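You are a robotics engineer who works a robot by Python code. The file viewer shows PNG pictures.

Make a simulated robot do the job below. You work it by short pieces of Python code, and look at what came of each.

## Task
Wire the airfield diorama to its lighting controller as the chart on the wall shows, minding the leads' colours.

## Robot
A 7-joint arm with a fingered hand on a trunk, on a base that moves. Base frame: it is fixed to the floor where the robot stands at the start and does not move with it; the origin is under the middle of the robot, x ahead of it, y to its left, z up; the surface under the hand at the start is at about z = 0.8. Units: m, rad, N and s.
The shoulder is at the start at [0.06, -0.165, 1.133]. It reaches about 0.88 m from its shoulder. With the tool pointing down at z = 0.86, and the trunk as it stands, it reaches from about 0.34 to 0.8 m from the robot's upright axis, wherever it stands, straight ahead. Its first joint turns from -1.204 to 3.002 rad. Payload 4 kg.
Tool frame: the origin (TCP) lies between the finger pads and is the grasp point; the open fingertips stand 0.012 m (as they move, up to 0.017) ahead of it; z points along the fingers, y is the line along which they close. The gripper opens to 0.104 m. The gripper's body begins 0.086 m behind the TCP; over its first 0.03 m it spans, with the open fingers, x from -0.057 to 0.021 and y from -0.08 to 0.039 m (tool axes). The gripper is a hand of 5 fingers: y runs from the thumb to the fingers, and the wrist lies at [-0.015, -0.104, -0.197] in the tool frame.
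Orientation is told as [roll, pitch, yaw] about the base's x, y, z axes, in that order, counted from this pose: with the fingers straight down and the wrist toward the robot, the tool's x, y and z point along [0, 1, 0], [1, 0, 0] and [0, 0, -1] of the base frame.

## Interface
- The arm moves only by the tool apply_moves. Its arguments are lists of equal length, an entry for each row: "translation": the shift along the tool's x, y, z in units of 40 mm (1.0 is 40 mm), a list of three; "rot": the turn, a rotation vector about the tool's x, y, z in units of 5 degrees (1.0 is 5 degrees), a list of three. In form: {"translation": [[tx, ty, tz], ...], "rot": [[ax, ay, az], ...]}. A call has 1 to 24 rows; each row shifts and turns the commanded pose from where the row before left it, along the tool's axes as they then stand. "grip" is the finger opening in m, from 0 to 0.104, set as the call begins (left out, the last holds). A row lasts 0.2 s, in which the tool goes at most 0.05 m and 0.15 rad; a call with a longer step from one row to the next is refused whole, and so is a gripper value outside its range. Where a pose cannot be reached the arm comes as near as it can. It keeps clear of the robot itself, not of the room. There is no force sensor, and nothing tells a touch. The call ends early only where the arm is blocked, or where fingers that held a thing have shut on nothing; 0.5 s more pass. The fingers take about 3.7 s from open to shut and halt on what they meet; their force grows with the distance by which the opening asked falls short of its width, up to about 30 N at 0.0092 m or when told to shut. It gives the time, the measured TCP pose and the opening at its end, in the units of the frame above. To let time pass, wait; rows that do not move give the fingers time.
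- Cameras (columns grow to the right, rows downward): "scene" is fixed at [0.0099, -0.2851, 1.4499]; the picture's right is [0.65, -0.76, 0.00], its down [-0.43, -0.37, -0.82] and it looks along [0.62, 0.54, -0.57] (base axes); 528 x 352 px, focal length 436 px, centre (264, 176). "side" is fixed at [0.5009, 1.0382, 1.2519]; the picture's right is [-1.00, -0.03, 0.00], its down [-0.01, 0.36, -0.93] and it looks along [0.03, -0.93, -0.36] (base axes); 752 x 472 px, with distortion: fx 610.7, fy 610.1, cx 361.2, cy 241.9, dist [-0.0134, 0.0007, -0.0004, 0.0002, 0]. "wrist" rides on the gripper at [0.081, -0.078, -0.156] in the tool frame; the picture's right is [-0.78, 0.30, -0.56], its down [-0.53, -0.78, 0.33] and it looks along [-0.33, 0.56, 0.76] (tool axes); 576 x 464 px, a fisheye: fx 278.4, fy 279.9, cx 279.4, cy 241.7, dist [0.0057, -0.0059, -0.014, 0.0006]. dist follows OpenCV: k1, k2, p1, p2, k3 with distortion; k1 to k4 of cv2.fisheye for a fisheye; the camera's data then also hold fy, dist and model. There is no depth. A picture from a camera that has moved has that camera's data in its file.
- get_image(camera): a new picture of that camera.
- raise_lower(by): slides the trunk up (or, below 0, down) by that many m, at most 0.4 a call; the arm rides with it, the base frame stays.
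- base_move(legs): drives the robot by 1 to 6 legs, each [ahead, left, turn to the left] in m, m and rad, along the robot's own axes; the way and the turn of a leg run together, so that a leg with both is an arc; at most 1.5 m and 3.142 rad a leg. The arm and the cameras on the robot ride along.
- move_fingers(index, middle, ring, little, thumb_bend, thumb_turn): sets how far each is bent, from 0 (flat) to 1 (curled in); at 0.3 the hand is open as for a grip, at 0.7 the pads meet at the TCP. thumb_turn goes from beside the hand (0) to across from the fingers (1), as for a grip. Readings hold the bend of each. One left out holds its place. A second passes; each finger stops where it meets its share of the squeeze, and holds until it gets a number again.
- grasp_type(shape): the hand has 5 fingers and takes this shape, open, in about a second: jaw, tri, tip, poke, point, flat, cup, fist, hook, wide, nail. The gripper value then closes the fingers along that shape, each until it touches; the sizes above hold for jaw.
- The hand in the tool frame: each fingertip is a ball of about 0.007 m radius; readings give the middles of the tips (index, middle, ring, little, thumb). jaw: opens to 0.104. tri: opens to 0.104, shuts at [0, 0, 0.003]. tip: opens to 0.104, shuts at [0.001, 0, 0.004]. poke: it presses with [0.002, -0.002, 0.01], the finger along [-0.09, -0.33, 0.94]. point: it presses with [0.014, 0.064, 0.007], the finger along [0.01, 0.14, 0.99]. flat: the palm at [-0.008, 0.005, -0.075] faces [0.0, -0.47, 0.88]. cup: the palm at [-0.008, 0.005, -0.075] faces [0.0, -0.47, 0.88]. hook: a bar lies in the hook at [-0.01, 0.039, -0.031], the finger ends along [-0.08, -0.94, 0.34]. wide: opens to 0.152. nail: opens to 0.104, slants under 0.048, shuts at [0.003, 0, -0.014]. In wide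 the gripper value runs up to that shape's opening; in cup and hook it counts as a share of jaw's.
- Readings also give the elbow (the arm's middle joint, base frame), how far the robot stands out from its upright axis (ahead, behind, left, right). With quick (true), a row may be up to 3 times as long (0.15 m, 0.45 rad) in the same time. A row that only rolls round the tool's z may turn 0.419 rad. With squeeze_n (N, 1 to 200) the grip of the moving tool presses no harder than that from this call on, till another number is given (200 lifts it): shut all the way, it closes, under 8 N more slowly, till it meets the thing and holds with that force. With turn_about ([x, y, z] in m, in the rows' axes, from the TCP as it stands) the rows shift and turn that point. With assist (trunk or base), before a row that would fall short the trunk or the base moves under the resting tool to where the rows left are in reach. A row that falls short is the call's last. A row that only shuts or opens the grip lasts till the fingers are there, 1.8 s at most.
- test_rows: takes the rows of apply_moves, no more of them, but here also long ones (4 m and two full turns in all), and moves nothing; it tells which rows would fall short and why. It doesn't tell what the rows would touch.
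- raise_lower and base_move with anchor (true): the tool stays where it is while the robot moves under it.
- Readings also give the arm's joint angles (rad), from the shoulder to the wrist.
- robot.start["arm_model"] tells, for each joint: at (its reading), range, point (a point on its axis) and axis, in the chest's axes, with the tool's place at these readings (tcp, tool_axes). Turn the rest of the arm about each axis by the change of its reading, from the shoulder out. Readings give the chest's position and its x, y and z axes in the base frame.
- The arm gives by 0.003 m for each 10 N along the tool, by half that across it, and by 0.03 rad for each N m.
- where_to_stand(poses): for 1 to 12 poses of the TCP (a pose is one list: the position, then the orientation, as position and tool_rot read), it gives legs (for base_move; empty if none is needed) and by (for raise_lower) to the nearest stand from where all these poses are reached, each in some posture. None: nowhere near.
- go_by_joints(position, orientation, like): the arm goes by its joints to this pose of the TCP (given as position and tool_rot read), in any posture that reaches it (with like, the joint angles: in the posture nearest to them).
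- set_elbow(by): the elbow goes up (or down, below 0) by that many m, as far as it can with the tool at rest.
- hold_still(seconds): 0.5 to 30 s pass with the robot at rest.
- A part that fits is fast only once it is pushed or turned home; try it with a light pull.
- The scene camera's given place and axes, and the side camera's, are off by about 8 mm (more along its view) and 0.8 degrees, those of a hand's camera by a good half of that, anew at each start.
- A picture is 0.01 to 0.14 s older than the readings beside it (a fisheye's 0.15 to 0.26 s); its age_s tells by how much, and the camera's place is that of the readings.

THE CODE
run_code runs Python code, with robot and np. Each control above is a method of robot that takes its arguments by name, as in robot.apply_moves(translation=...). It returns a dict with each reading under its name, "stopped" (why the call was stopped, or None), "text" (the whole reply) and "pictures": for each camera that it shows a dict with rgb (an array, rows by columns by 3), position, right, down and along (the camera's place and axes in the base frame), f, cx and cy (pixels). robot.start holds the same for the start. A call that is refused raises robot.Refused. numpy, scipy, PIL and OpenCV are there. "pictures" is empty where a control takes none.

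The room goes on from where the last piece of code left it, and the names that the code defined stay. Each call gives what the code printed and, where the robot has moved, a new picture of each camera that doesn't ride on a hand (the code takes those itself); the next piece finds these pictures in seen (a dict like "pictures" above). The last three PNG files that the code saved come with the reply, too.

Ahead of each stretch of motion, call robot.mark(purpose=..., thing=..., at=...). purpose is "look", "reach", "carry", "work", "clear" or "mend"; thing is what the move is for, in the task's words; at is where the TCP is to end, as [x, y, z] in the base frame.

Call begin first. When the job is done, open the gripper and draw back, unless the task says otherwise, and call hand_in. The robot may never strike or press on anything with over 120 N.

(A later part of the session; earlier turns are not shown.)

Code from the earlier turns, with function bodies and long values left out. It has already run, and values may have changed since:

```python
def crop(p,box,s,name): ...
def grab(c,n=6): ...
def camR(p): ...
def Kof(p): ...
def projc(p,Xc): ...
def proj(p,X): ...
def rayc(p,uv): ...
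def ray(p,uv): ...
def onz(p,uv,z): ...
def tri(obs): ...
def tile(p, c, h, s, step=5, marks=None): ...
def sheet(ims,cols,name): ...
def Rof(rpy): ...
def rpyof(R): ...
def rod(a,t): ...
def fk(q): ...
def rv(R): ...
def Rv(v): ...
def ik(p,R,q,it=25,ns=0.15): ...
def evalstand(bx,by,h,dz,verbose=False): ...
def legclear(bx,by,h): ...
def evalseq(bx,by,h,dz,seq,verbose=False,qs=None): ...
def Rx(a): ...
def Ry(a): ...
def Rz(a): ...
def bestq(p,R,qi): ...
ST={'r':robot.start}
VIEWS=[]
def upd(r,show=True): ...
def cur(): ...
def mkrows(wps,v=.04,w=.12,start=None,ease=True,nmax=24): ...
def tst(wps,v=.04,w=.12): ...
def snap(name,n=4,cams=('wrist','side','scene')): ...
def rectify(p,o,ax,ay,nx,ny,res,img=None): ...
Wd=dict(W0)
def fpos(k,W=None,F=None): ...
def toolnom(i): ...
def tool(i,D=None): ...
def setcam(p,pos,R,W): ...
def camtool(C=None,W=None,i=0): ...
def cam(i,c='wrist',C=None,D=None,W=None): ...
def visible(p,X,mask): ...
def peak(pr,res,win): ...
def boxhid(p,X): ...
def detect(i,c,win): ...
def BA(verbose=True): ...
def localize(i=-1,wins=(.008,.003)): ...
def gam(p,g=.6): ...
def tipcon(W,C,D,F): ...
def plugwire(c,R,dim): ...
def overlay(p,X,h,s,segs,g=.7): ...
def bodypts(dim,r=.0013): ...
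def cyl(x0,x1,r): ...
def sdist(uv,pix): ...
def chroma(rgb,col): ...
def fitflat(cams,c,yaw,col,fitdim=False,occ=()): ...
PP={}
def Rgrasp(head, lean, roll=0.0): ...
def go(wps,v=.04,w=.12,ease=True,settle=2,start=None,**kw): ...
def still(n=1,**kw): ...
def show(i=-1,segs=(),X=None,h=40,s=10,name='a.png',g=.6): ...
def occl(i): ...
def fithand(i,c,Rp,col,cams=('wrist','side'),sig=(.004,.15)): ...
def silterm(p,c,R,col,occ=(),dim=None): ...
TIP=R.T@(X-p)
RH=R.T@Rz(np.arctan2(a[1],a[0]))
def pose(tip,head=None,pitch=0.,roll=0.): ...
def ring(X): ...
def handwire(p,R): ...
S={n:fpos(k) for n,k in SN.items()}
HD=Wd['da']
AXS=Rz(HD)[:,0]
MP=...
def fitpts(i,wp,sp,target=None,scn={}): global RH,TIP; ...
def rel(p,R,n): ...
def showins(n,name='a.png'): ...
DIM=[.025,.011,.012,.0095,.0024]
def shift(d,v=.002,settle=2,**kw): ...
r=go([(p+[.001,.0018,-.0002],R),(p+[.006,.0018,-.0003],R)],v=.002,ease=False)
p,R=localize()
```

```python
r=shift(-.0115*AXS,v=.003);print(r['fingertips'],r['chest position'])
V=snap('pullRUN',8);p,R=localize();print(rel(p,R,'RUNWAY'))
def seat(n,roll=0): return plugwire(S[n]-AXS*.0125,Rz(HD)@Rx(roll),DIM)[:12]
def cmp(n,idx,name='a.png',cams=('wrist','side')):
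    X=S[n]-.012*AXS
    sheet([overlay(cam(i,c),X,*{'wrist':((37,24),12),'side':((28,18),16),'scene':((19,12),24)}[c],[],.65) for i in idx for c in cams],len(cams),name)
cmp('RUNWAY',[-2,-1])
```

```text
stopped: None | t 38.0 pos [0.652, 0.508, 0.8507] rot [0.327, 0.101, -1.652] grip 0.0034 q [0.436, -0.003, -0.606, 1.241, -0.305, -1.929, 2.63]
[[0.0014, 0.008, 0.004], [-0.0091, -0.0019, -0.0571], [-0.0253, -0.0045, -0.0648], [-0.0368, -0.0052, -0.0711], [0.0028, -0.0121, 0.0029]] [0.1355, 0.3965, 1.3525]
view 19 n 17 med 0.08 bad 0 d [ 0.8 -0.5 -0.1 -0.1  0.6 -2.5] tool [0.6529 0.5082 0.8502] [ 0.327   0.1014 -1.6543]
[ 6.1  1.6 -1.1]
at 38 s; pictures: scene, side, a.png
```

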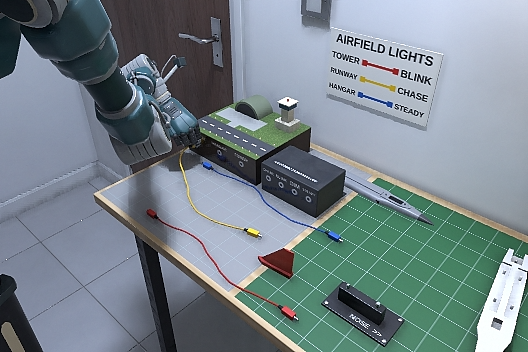

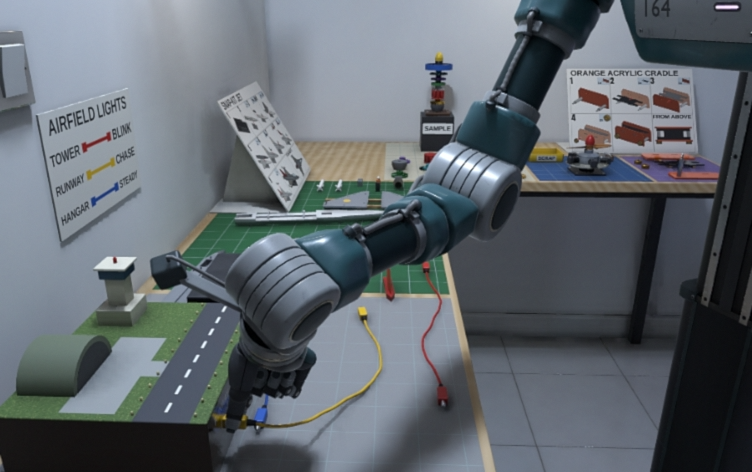

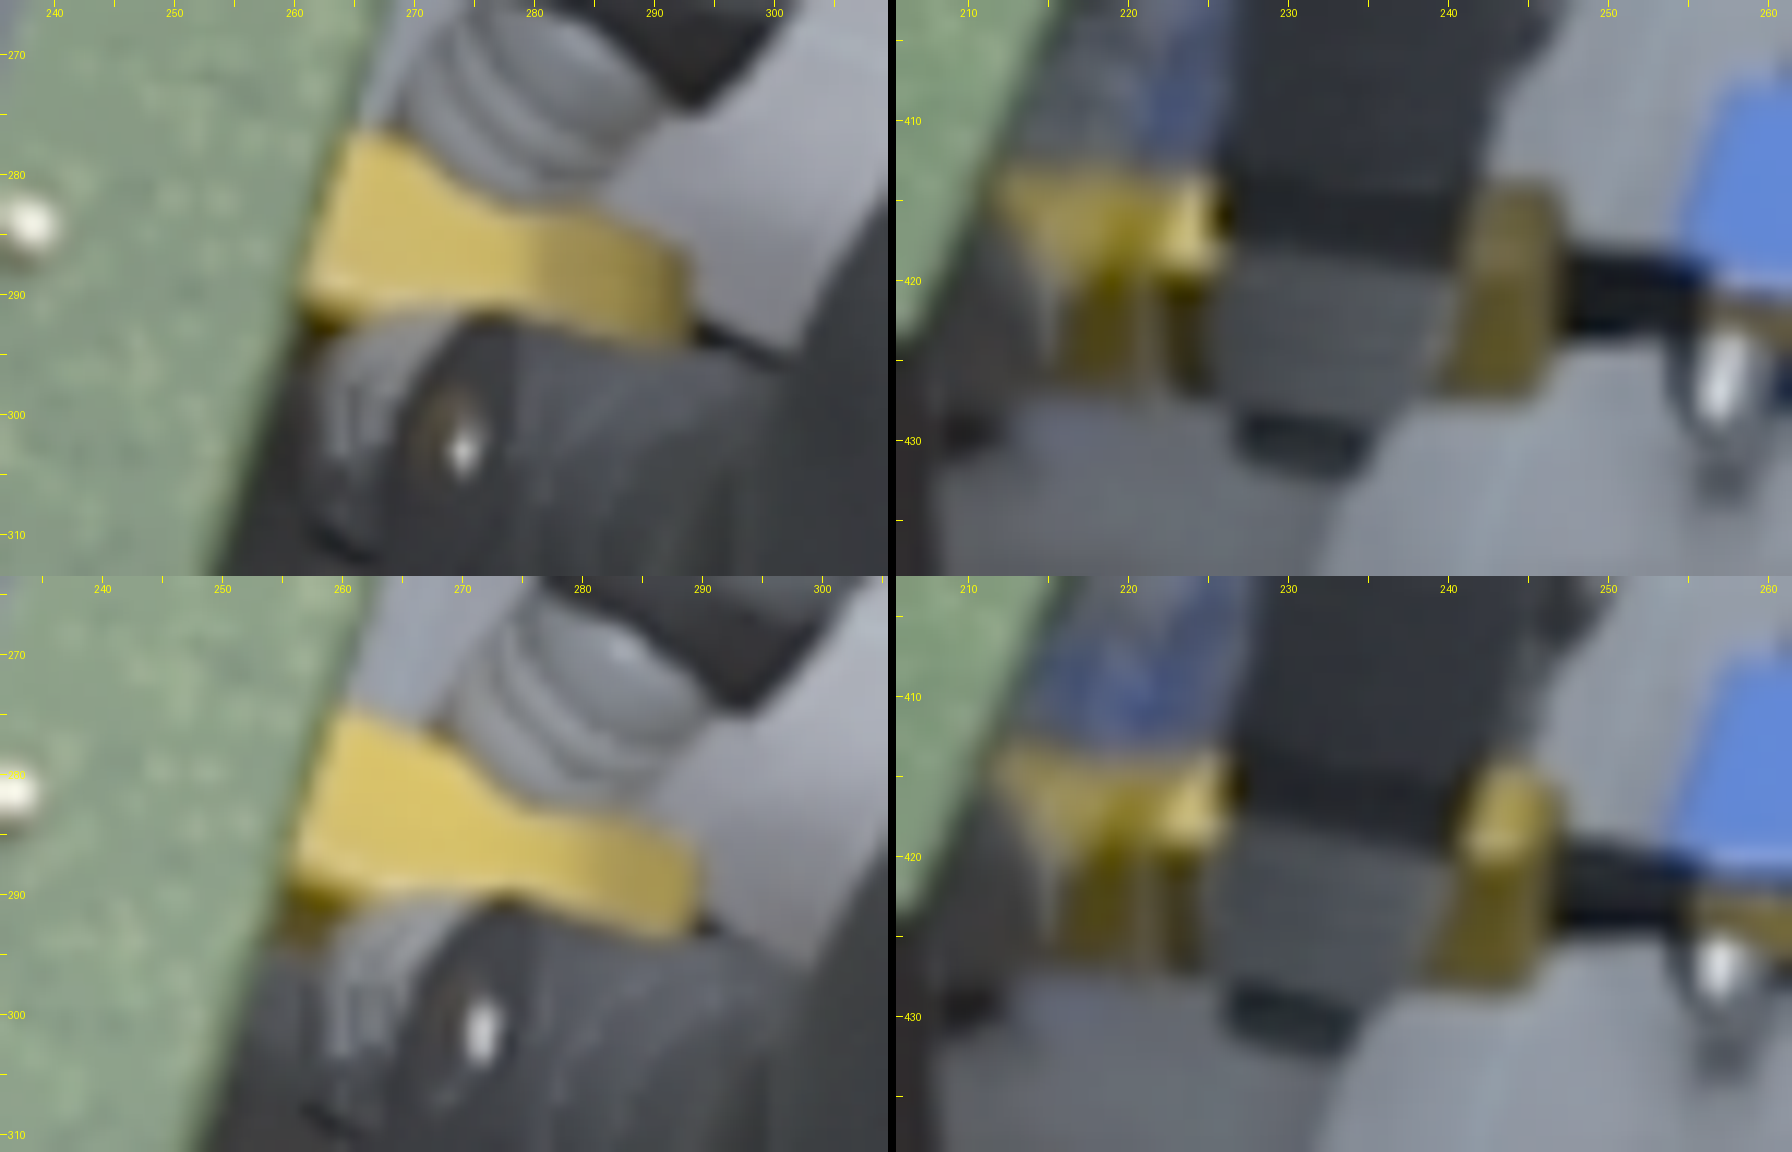

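```python
robot.mark(purpose='clear',thing='yellow lead, left plug',at=[.635,.505,.89])
r=still(grip=.026);print(r['fingertips'])
V=snap('relRUN',8);p,R=localize()
cmp('RUNWAY',[-2,-1],'b.png')
X=tri([(cam(-1,'scene'),(253,233)),(cam(-1,'side'),(362.5,314))]);print(X)
DIM=[.0245,.0115,.012,.0097,.0024]
x,e=fitflat([cam(-1,k) for k in('side','scene','wrist')],X[0],-1.25,'Y');print(x,e)
c=np.r_[x[:2],Wd['zt']+.006];PP['YR']=(c,x[2])
sheet([overlay(cam(-1,k),c,25,12,plugwire(c,Rz(x[2]),DIM)) for k in('side','scene','wrist')],3,'a.png')
for a,b in [((283,247.8),(392,54.5)),((293.3,252.7),(394,51))]: print('fin top',tri([(cam(0,'scene'),a),(cam(12),b)]))
```

```text
stopped: None | t 39.6 pos [0.6499, 0.5086, 0.8514] rot [0.327, 0.101, -1.652] grip 0.0236 q [0.435, -0.003, -0.606, 1.244, -0.305, -1.932, 2.63]
[[0.0005, 0.0198, 0.004], [-0.009, -0.0041, -0.0492], [-0.0246, -0.0057, -0.0566], [-0.0371, -0.0075, -0.0626], [-0.0004, -0.021, 0.0029]]
view 20 n 16 med 0.1 bad 0 d [ 0.8 -0.1 -0.8  1.2  1.5 -2.3] tool [0.651  0.5083 0.8513] [ 0.3257  0.1031 -1.6554]
(array([0.5291, 0.1844, 0.8034]), [array([-0.1,  0.1]), array([-0.2, -0.1])])
[ 0.5293  0.1842 -1.3952] 0.091
fin top (array([0.4921, 0.0694, 0.8633]), [array([ 1.3, -0.8]), array([1. , 1.3])])
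fin top (array([0.4881, 0.0458, 0.8661]), [array([-0.4,  0.3]), array([-0.3, -0.4])])
at 40 s; pictures: scene, side, b.png, a.png
```

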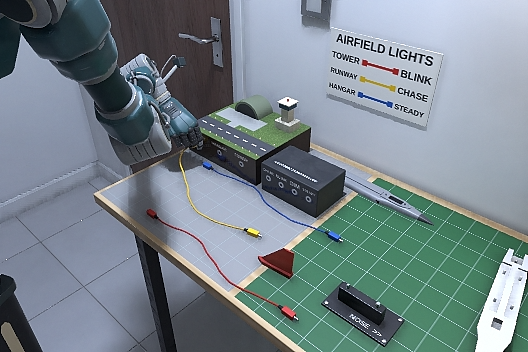

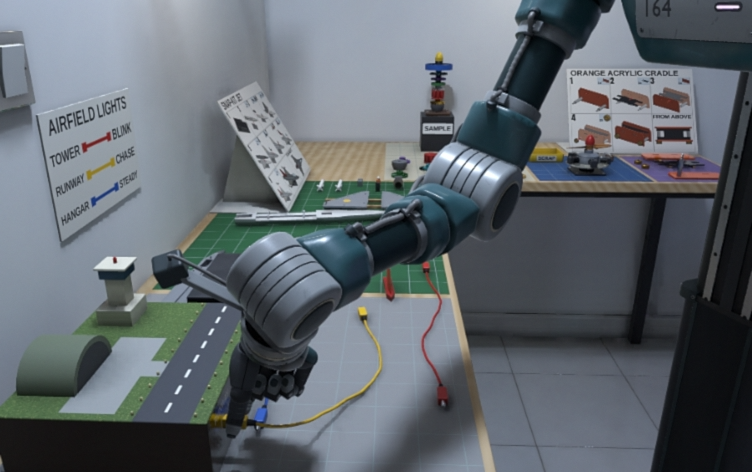

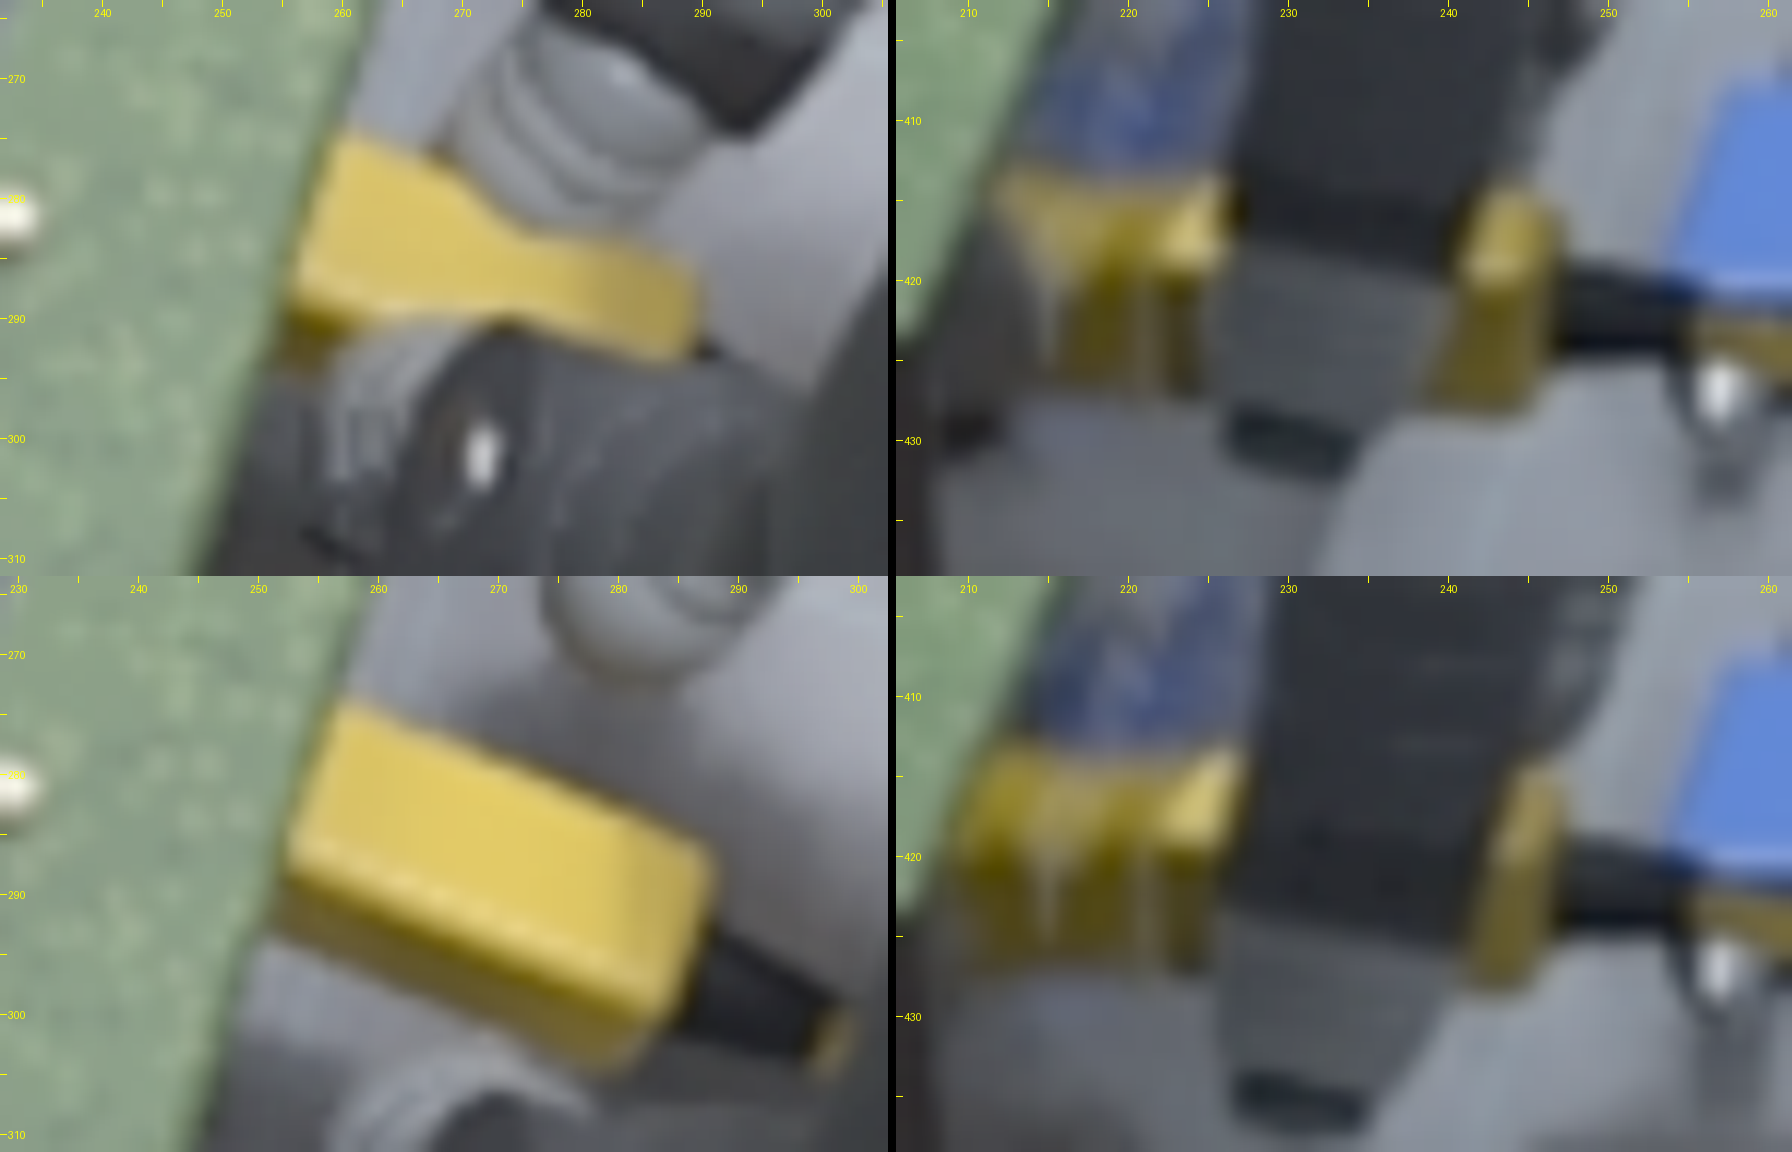

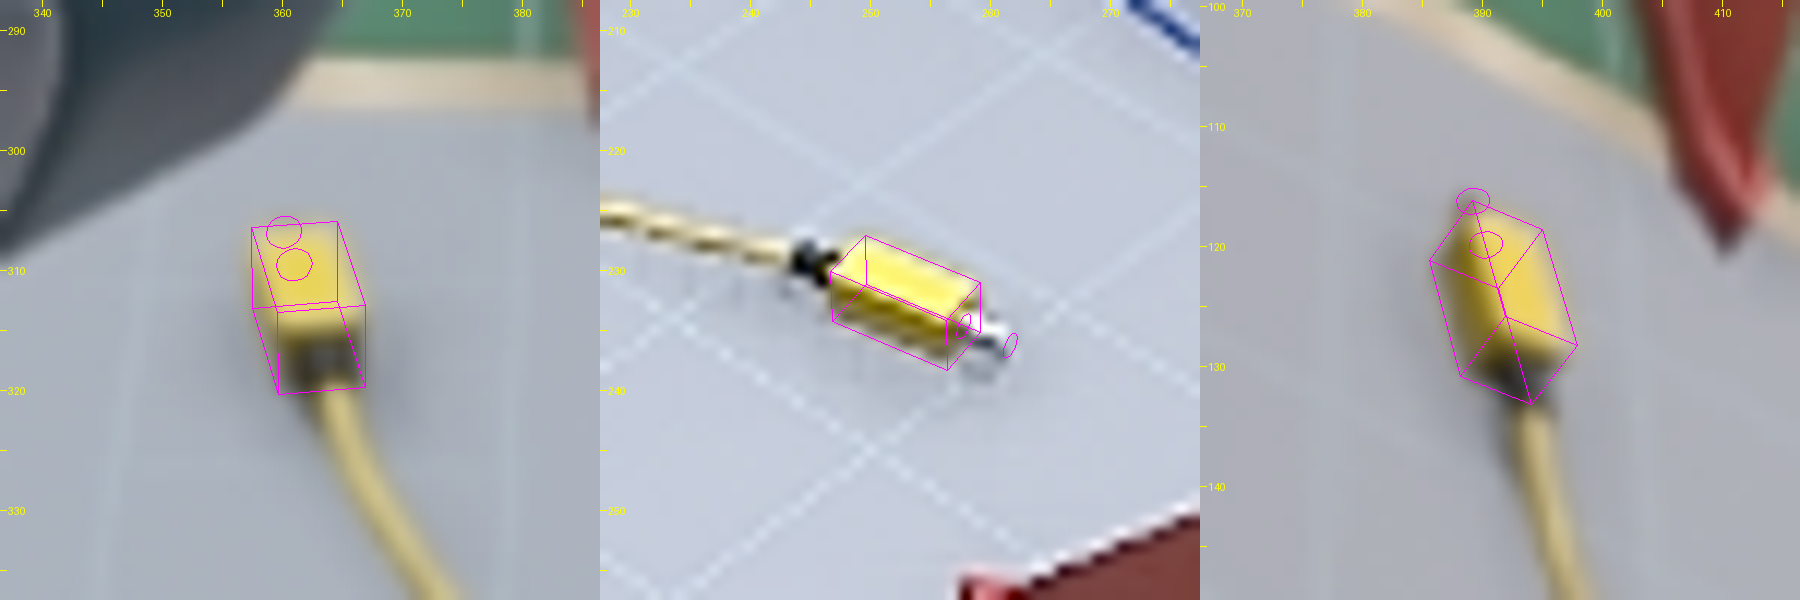

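```python
def gpose(c,head,lean,h=.0097,back=.003,roll=0.,side=0.):
    Rg=Rgrasp(head,lean,roll);f=np.r_[c[:2],Wd['zt']+h]+Rz(head)@[-back,side,0];return f-Rg@[0,0,.0038],Rg
def yawR(R,a): return Rz(a)@R
c,hd=PP['YR'];hd=-1.35
for ln in (15,22):
    g=gpose(c,hd,np.radians(ln),.028)
    W=[(p+[-.012,0,.035],R),([.575,.37,.895],yawR(R,-.55)),(g[0]+[.003,.02,.04],yawR(g[1],.1)),g]
    tst(W+[gpose(c,hd,np.radians(ln))],v=.04,w=.13)
```

```text
13 would fall short: row 3, 4, 5, 6, 7, 8, 9, 10 (row 3: the arm would meet the robot's body; short by 0.006 m and 0.017 rad; another posture of the arm reaches the last pose; with assist the robot looks for a place from which the rows are in reach)
fingertips at the last pose, as now bent (base frame): [[0.509, 0.183, 0.807], [0.528, 0.21, 0.856], [0.526, 0.227, 0.86], [0.524, 0.24, 0.862], [0.549, 0.192, 0.808]]
13 would fall short: row 3, 4, 5, 6, 7, 8, 9 (row 3: the arm would meet the robot's body; short by 0.004 m and 0.017 rad; another posture of the arm reaches the last pose; with assist the robot looks for a place from which the rows are in reach)
fingertips at the last pose, as now bent (base frame): [[0.509, 0.183, 0.807], [0.527, 0.216, 0.853], [0.525, 0.233, 0.855], [0.523, 0.247, 0.856], [0.549, 0.192, 0.808]]
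at 40 s; pictures: scene, side
```

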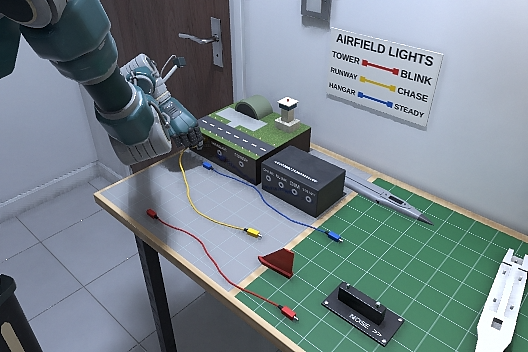

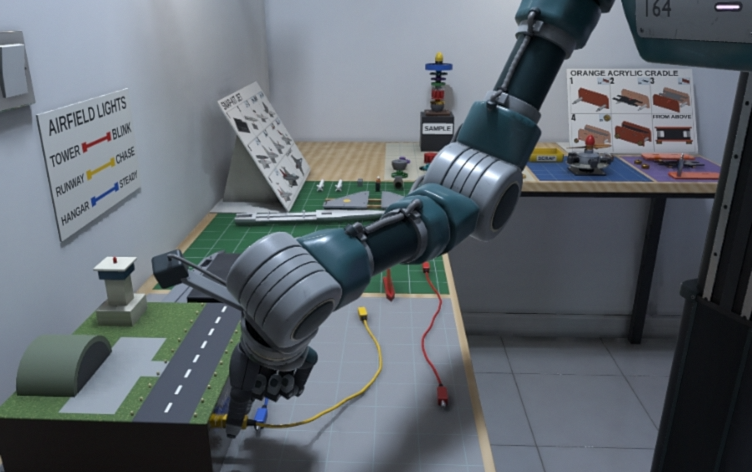

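```python
def tst(wps,v=.04,w=.12):
    T,A=mkrows(wps,v,w); t=robot.test_rows(translation=T,rot=A)['text'].split('\n')[0];print(len(T),t[:230]);return 'every row' in t
LEAN=np.radians(20)
g=gpose(c,hd,LEAN,.028)
for hm,rl in [(-.4,.3),(-.4,.45),(-.25,.35),(-.6,.45)]:
    W=[(p+[-.012,0,.035],R),([.585,.37,.89],Rgrasp(hm,LEAN,rl)),(g[0]+[.005,.02,.035],Rgrasp(hd+.2,LEAN,.15)),g]
    tst(W+[gpose(c,hd,LEAN)],v=.04,w=.13)
```

```text
15 would fall short: row 13 (row 13: the arm would meet the robot's body; short by 0.013 m and 0.105 rad; another posture of the arm reaches the last pose; with assist the robot looks for a place from which the rows are in reach)
15 would fall short: row 13 (row 13: the arm would meet the robot's body; short by 0.013 m and 0.105 rad; another posture of the arm reaches the last pose; with assist the robot looks for a place from which the rows are in reach)
16 would fall short: row 14 (row 14: the arm would meet the robot's body; short by 0.012 m and 0.105 rad; another posture of the arm reaches the last pose; with assist the robot looks for a place from which the rows are in reach)
15 would fall short: row 13 (row 13: the arm would meet the robot's body; short by 0.013 m and 0.105 rad; another posture of the arm reaches the last pose; with assist the robot looks for a place from which the rows are in reach)
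at 40 s; pictures: scene, side
```

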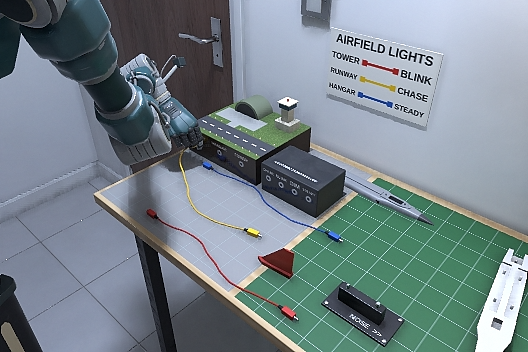

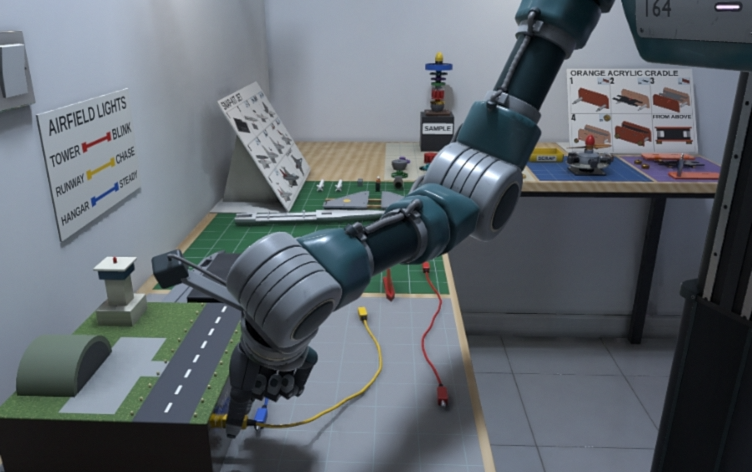

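```python
for r1,r2,r3 in [(.25,.12,.0),(.25,.12,.04),(.3,.15,.06)]:
    g=gpose(c,hd,LEAN,.028,roll=r2)
    W=[(p+[-.012,0,.035],R),([.585,.37,.89],Rgrasp(-.45,LEAN,.35)),(g[0]+[.005,.02,.03],Rgrasp(hd+.2,LEAN,r1)),g]
    tst(W+[gpose(c,hd,LEAN,roll=r3)],v=.04,w=.13)
    tst(W+[gpose(c,hd,LEAN,roll=r3),g,([.56,.21,.86],Rgrasp(-.7,LEAN,.25)),([.64,.258,.851],Rgrasp(-.1,LEAN,.15))],v=.05,w=.2)
```

```text
15 every row is in reach
18 every row is in reach
14 every row is in reach
18 every row is in reach
14 every row is in reach
18 every row is in reach
at 40 s; pictures: scene, side
```

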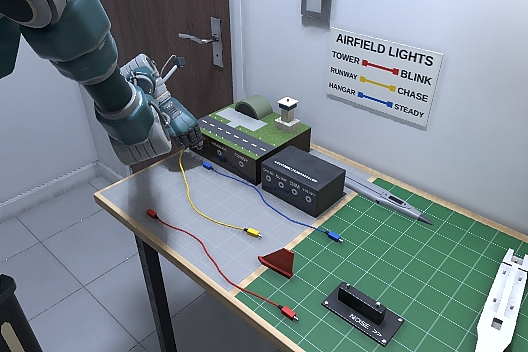

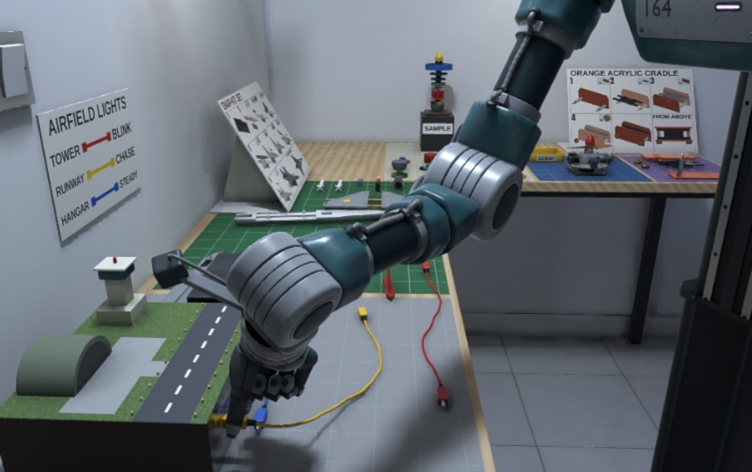

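```python
g=gpose(c,hd,LEAN,.028,roll=.12)
robot.mark(purpose='reach',thing='yellow lead, right plug',at=gpose(c,hd,LEAN)[0].tolist())
W=[(p+[-.012,0,.035],R),([.585,.37,.89],Rgrasp(-.45,LEAN,.35)),(g[0]+[.005,.02,.03],Rgrasp(hd+.2,LEAN,.25)),g]
r=go(W,v=.035,w=.12,start=(p,R),settle=3)
V=snap('overYR',6);p,R=localize()
def refit(n,cams=('wrist',)):
    c,hd=PP[n];i=len(VIEWS)-1
    x,e=fitflat([cam(-1,k) for k in cams],c,hd,n[0],occ=occl(i));print(n,x,e,'moved',x[:2]-c[:2])
    c=np.r_[x[:2],Wd['zt']+.006];PP[n]=(c,x[2]);show(-1,plugwire(c,Rz(x[2]),DIM),c);return PP[n]
c,hd=refit('YR')
crop(V['wrist'],(0,0,576,464),2,'b.png')
sheet([overlay(cam(-1,k),S['RUNWAY']-.012*AXS,25,14,seat('RUNWAY',.15)) for k in('side','scene')],2,'c.png')
```

```text
stopped: None | t 43.3 pos [0.5273, 0.1888, 0.8295] rot [0.348, 0.124, -2.924] grip 0.0237 q [0.079, -0.185, 0.536, 1.669, -0.703, -2.011, 2.775]
view 21 n 27 med 0.18 bad 1 d [ 2.  -1.  -0.3 -1.7  0.4  2.3] tool [0.5291 0.1883 0.829 ] [ 0.3501  0.1236 -2.9206]
YR [ 0.5293  0.1849 -1.3964] 0.108 moved [-0.      0.0007]
at 43 s; pictures: scene, side, a.png, b.png, c.png
```

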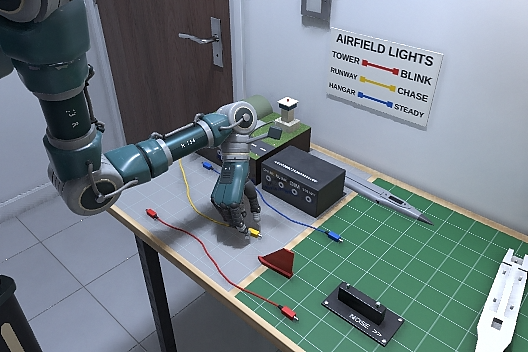

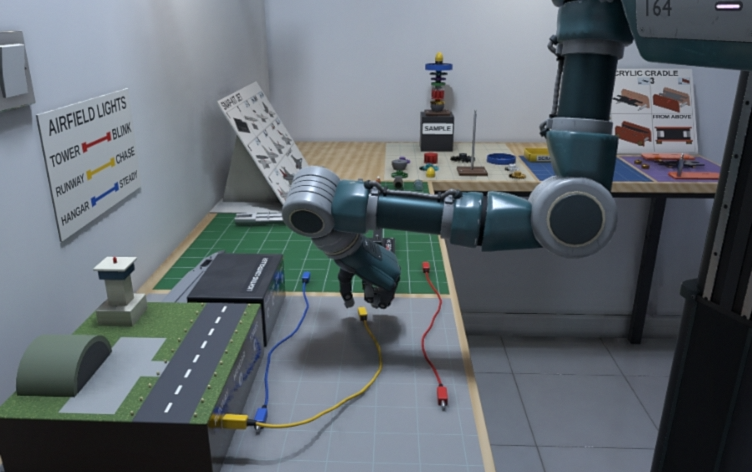

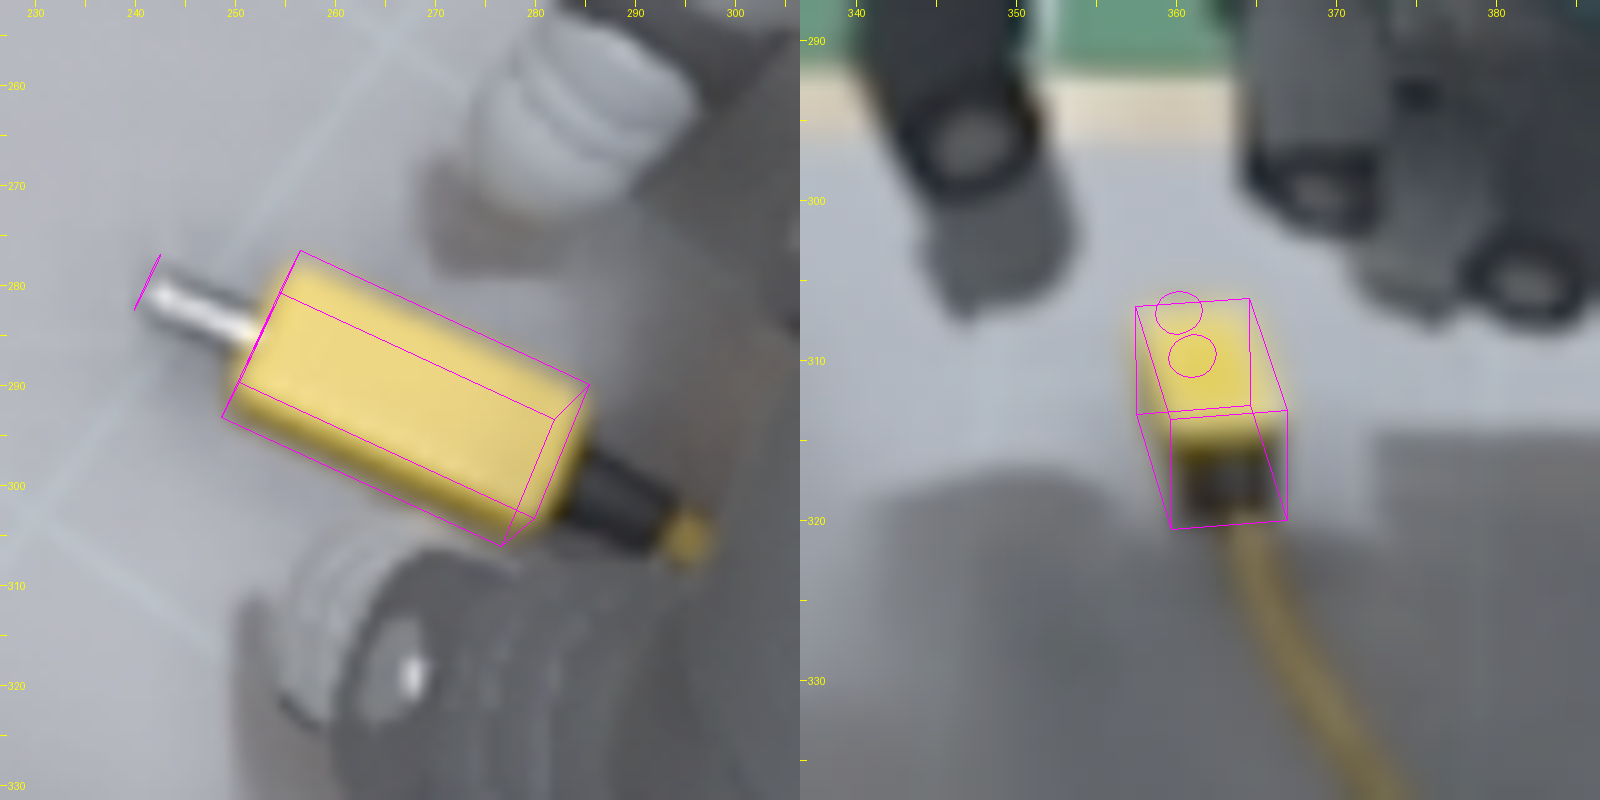

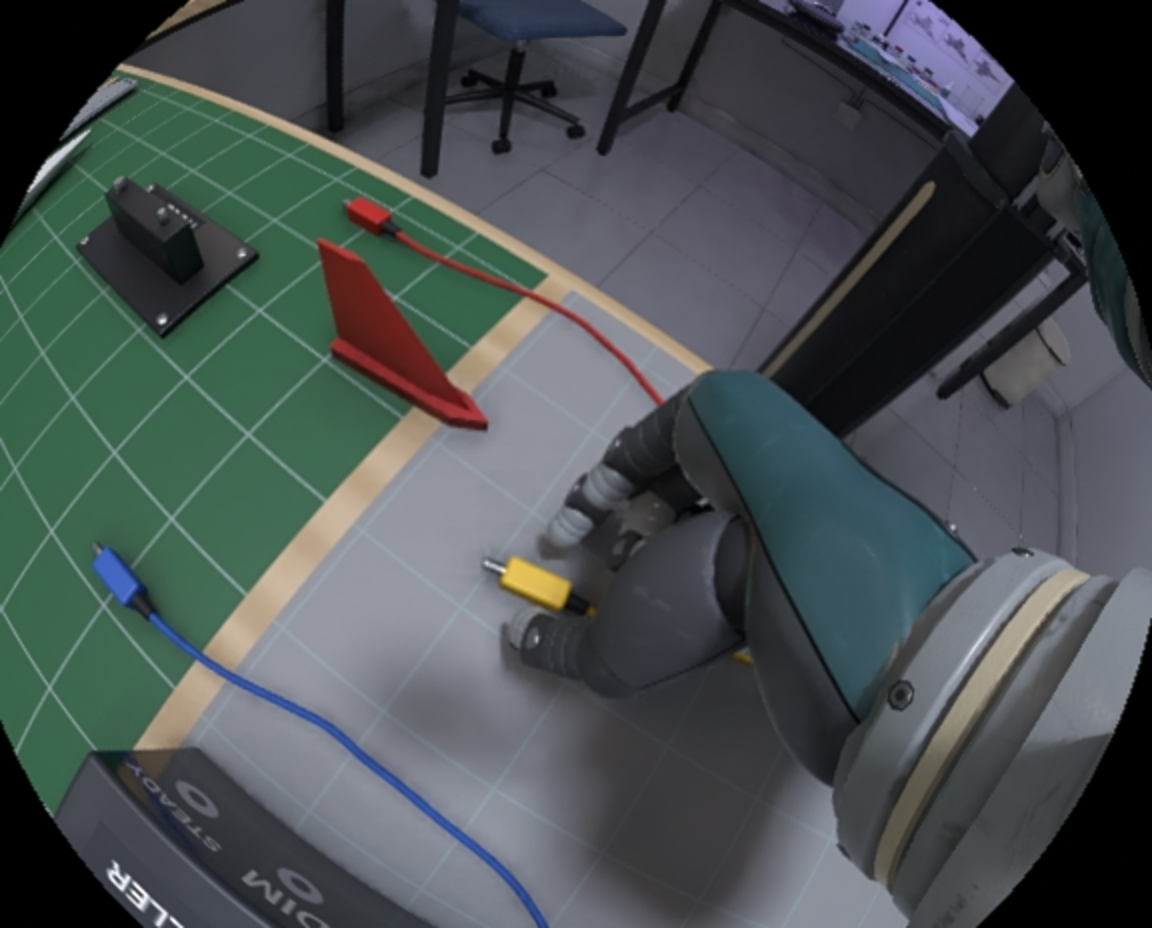

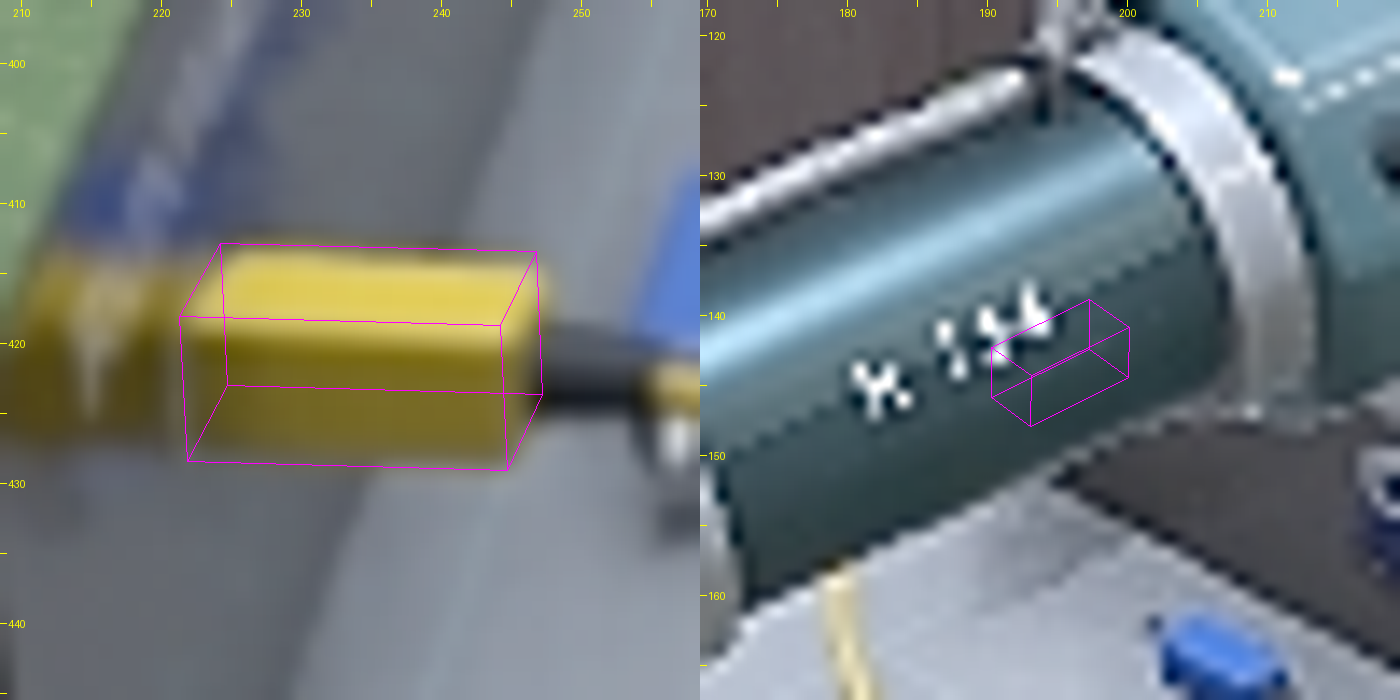

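```python
def tipsz(p,R): return p+np.array(ST['r']['fingertips'])[[0,4]]@R.T-[0,0,Wd['zt']]
hd=-1.37
g=gpose(c,hd,LEAN,h=.009,roll=.01)
if tst([g],v=.007,w=.04):
    r=go([g],v=.007,w=.04,start=(p,R),settle=2)
    V=snap('atYR',4);p,R=localize();print(tipsz(p,R));show()
```

```text
4 every row is in reach
stopped: None | t 44.6 pos [0.5276, 0.1882, 0.8122] rot [0.349, 0.008, -2.94] grip 0.0237 q [0.162, -0.188, 0.6, 1.511, -0.799, -2.012, 2.761]
view 22 n 24 med 0.16 bad 2 d [ 2.4 -1.2 -0.1  1.9 -3.9  1.2] tool [0.5288 0.1879 0.8125] [ 0.3474  0.0127 -2.9398]
[[0.5099 0.1824 0.0101]
 [0.5495 0.1915 0.0111]]
at 45 s; pictures: scene, side, a.png
```

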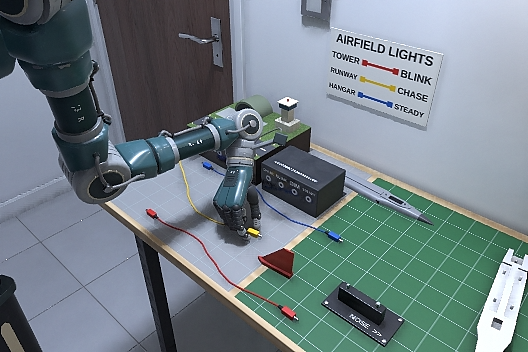

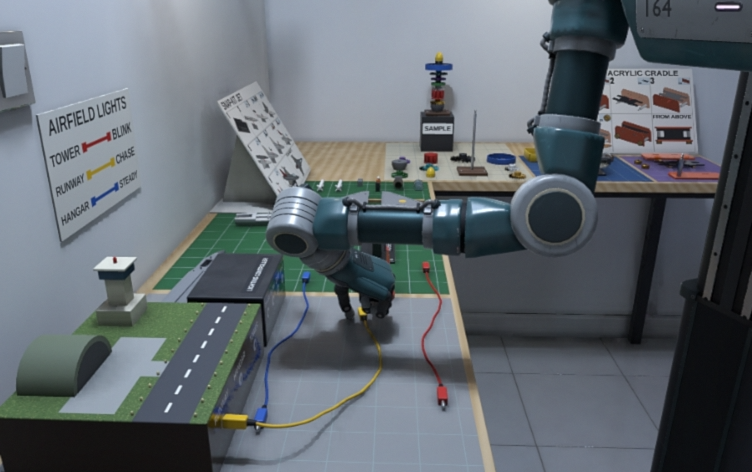

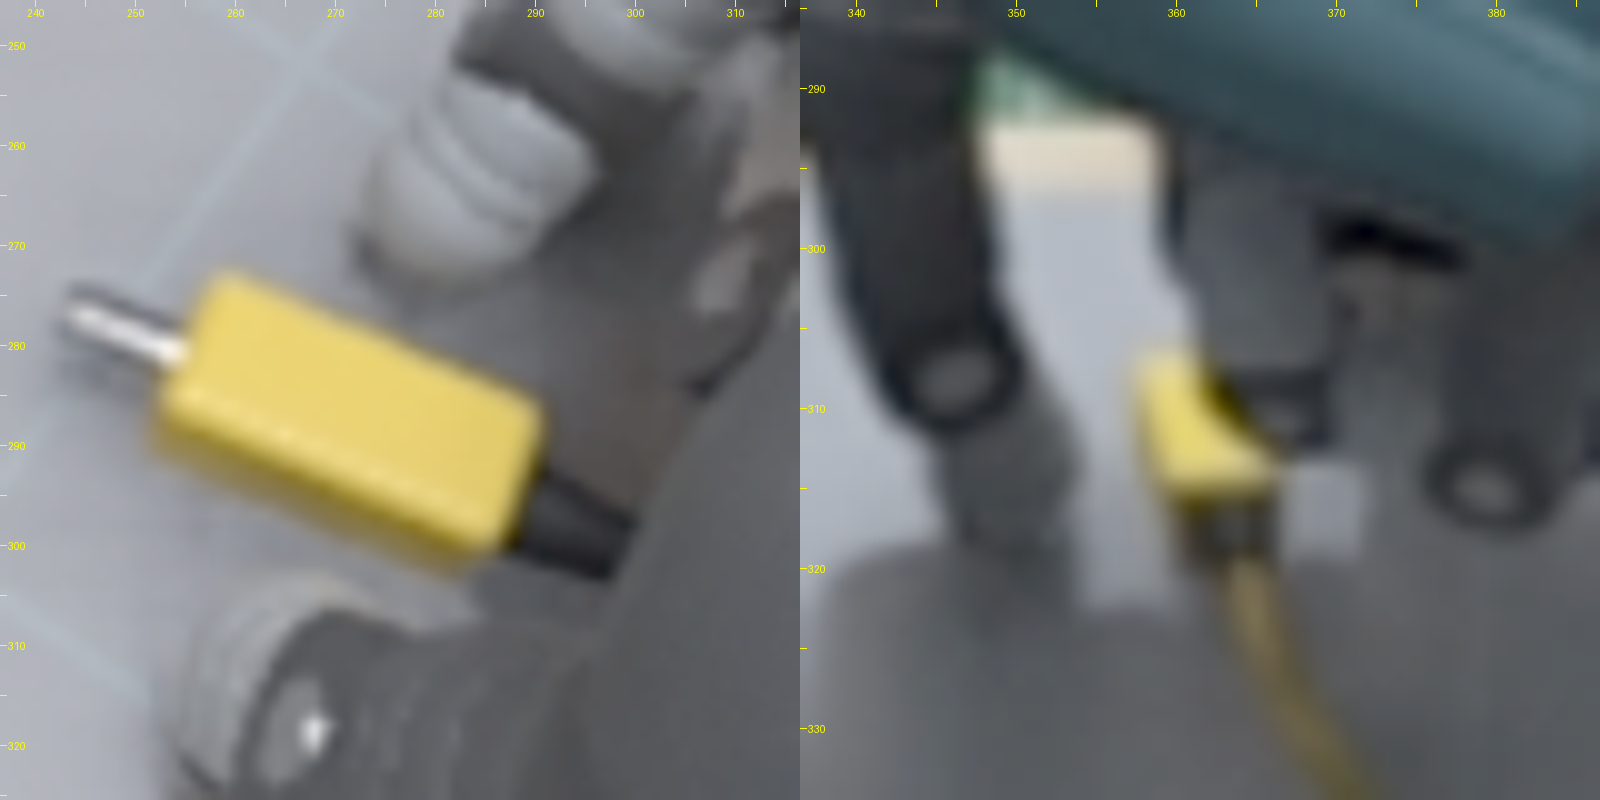

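```python
r=still(grip=0.);print(r['fingertips'])
V=snap('gripYR',6);p,R=localize();print(tipsz(p,R))
tile(gam(cam(-1),.7),(270,287),(37,26),14).save('a.png')
```

```text
stopped: None | t 46.2 pos [0.5277, 0.1882, 0.812] rot [0.349, 0.01, -2.94] grip 0.0031 q [0.162, -0.188, 0.6, 1.511, -0.799, -2.012, 2.761]
[[0.0009, 0.0093, 0.0045], [-0.0079, -0.0041, -0.0529], [-0.0245, -0.0074, -0.0609], [-0.0359, -0.0079, -0.0672], [-0.0014, -0.0116, 0.0038]]
view 23 n 23 med 0.14 bad 2 d [ 2.2 -1.1 -0.3 -0.2 -1.7 -0.8] tool [0.5287 0.188  0.812 ] [ 0.349   0.0115 -2.9417]
[[0.5201 0.1838 0.0093]
 [0.5401 0.1903 0.0094]]
at 46 s; pictures: scene, side, a.png
```

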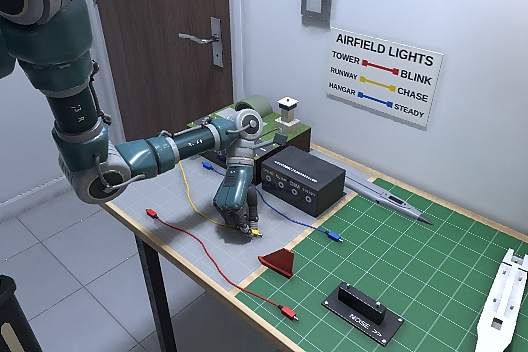

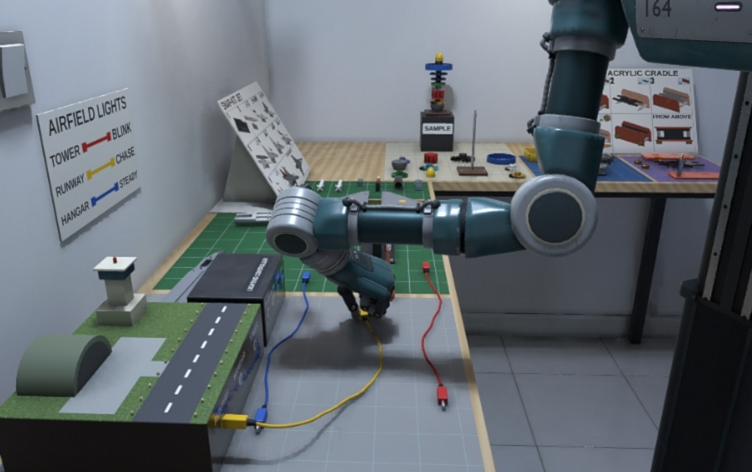

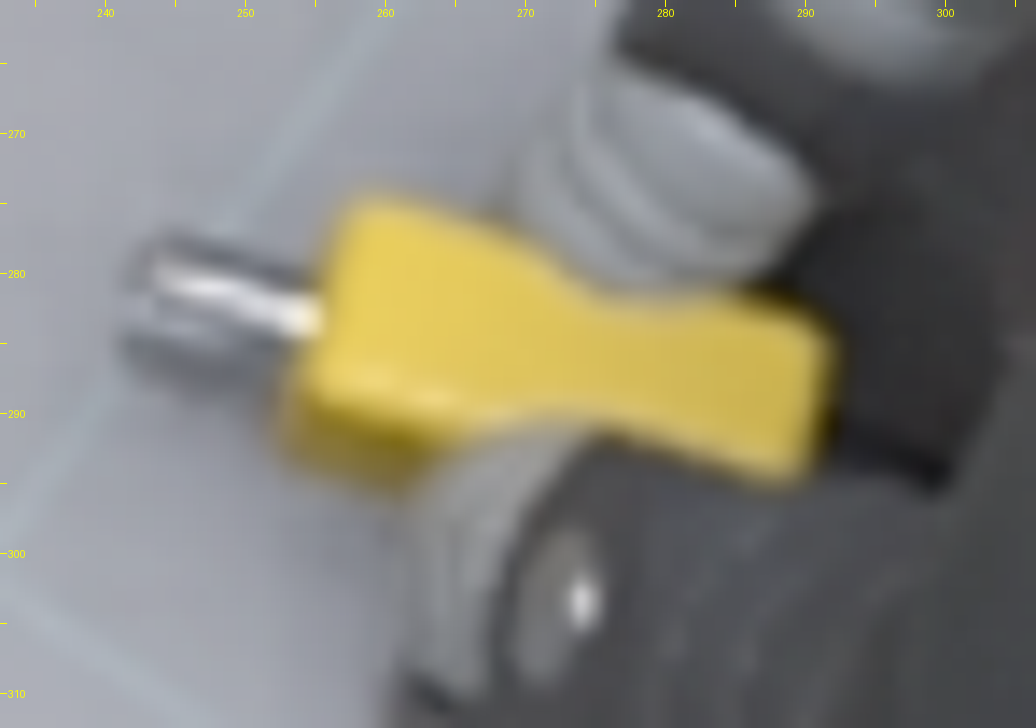

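```python
def inhand_table(tipuv,bootuv):
    global TIP,RH
    p,R=tool(len(VIEWS)-1);z=Wd['zt']+.006;X=onz(cam(-1),tipuv,z);B=onz(cam(-1),bootuv,z);a=X-B
    TIP=R.T@(X-p);RH=R.T@Rz(np.arctan2(a[1],a[0]));print('len',np.linalg.norm(a),'head',np.arctan2(a[1],a[0]),TIP,RH[:,0]);return X,np.arctan2(a[1],a[0])
X,h0=inhand_table((242.3,280.2),(300.3,293.5))
W=[pose(X+[.004,0,.02],h0+.08,0,.14),pose([.575,.195,.85],-.75,0,.3),pose([.62,.25,.848],-.15,0,.32),pose(S['CHASE']-.008*AXS,None,0,.3)]
if tst(W,v=.025,w=.11):
    robot.mark(purpose='carry',thing='yellow lead, right plug to CHASE',at=W[-1][0].tolist())
    r=go(W,v=.025,w=.11,start=(p,R),settle=3);print(r['fingertips'])
    V=snap('preCHASE',8);p,R=localize();print(rel(p,R,'CHASE'))
    showins('CHASE');crop(V['wrist'],(0,0,576,464),2,'b.png')
```

```text
len 0.04370511252725667 head -1.1938144841034748 [ 0.0201 -0.0026  0.0152] [ 0.9243 -0.1762  0.3385]
14 every row is in reach
stopped: None | t 49.7 pos [0.6288, 0.2595, 0.8525] rot [0.288, 0.305, -1.784] grip 0.0034 q [-0.072, 0.234, 0.028, 1.827, -0.195, -1.759, 2.264]
[[0.0009, 0.0093, 0.0045], [-0.008, -0.003, -0.059], [-0.0248, -0.0039, -0.0662], [-0.0368, -0.0042, -0.0693], [0.0008, -0.012, 0.0027]]
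view 24 n 43 med 0.18 bad 1 d [ 2.1 -0.7  0.4  0.6  0.4 -0.5] tool [0.6312 0.259  0.8524] [ 0.2886  0.3062 -1.7856]
[-8.8  0.7  1.4]
at 50 s; pictures: scene, side, a.png, b.png
```

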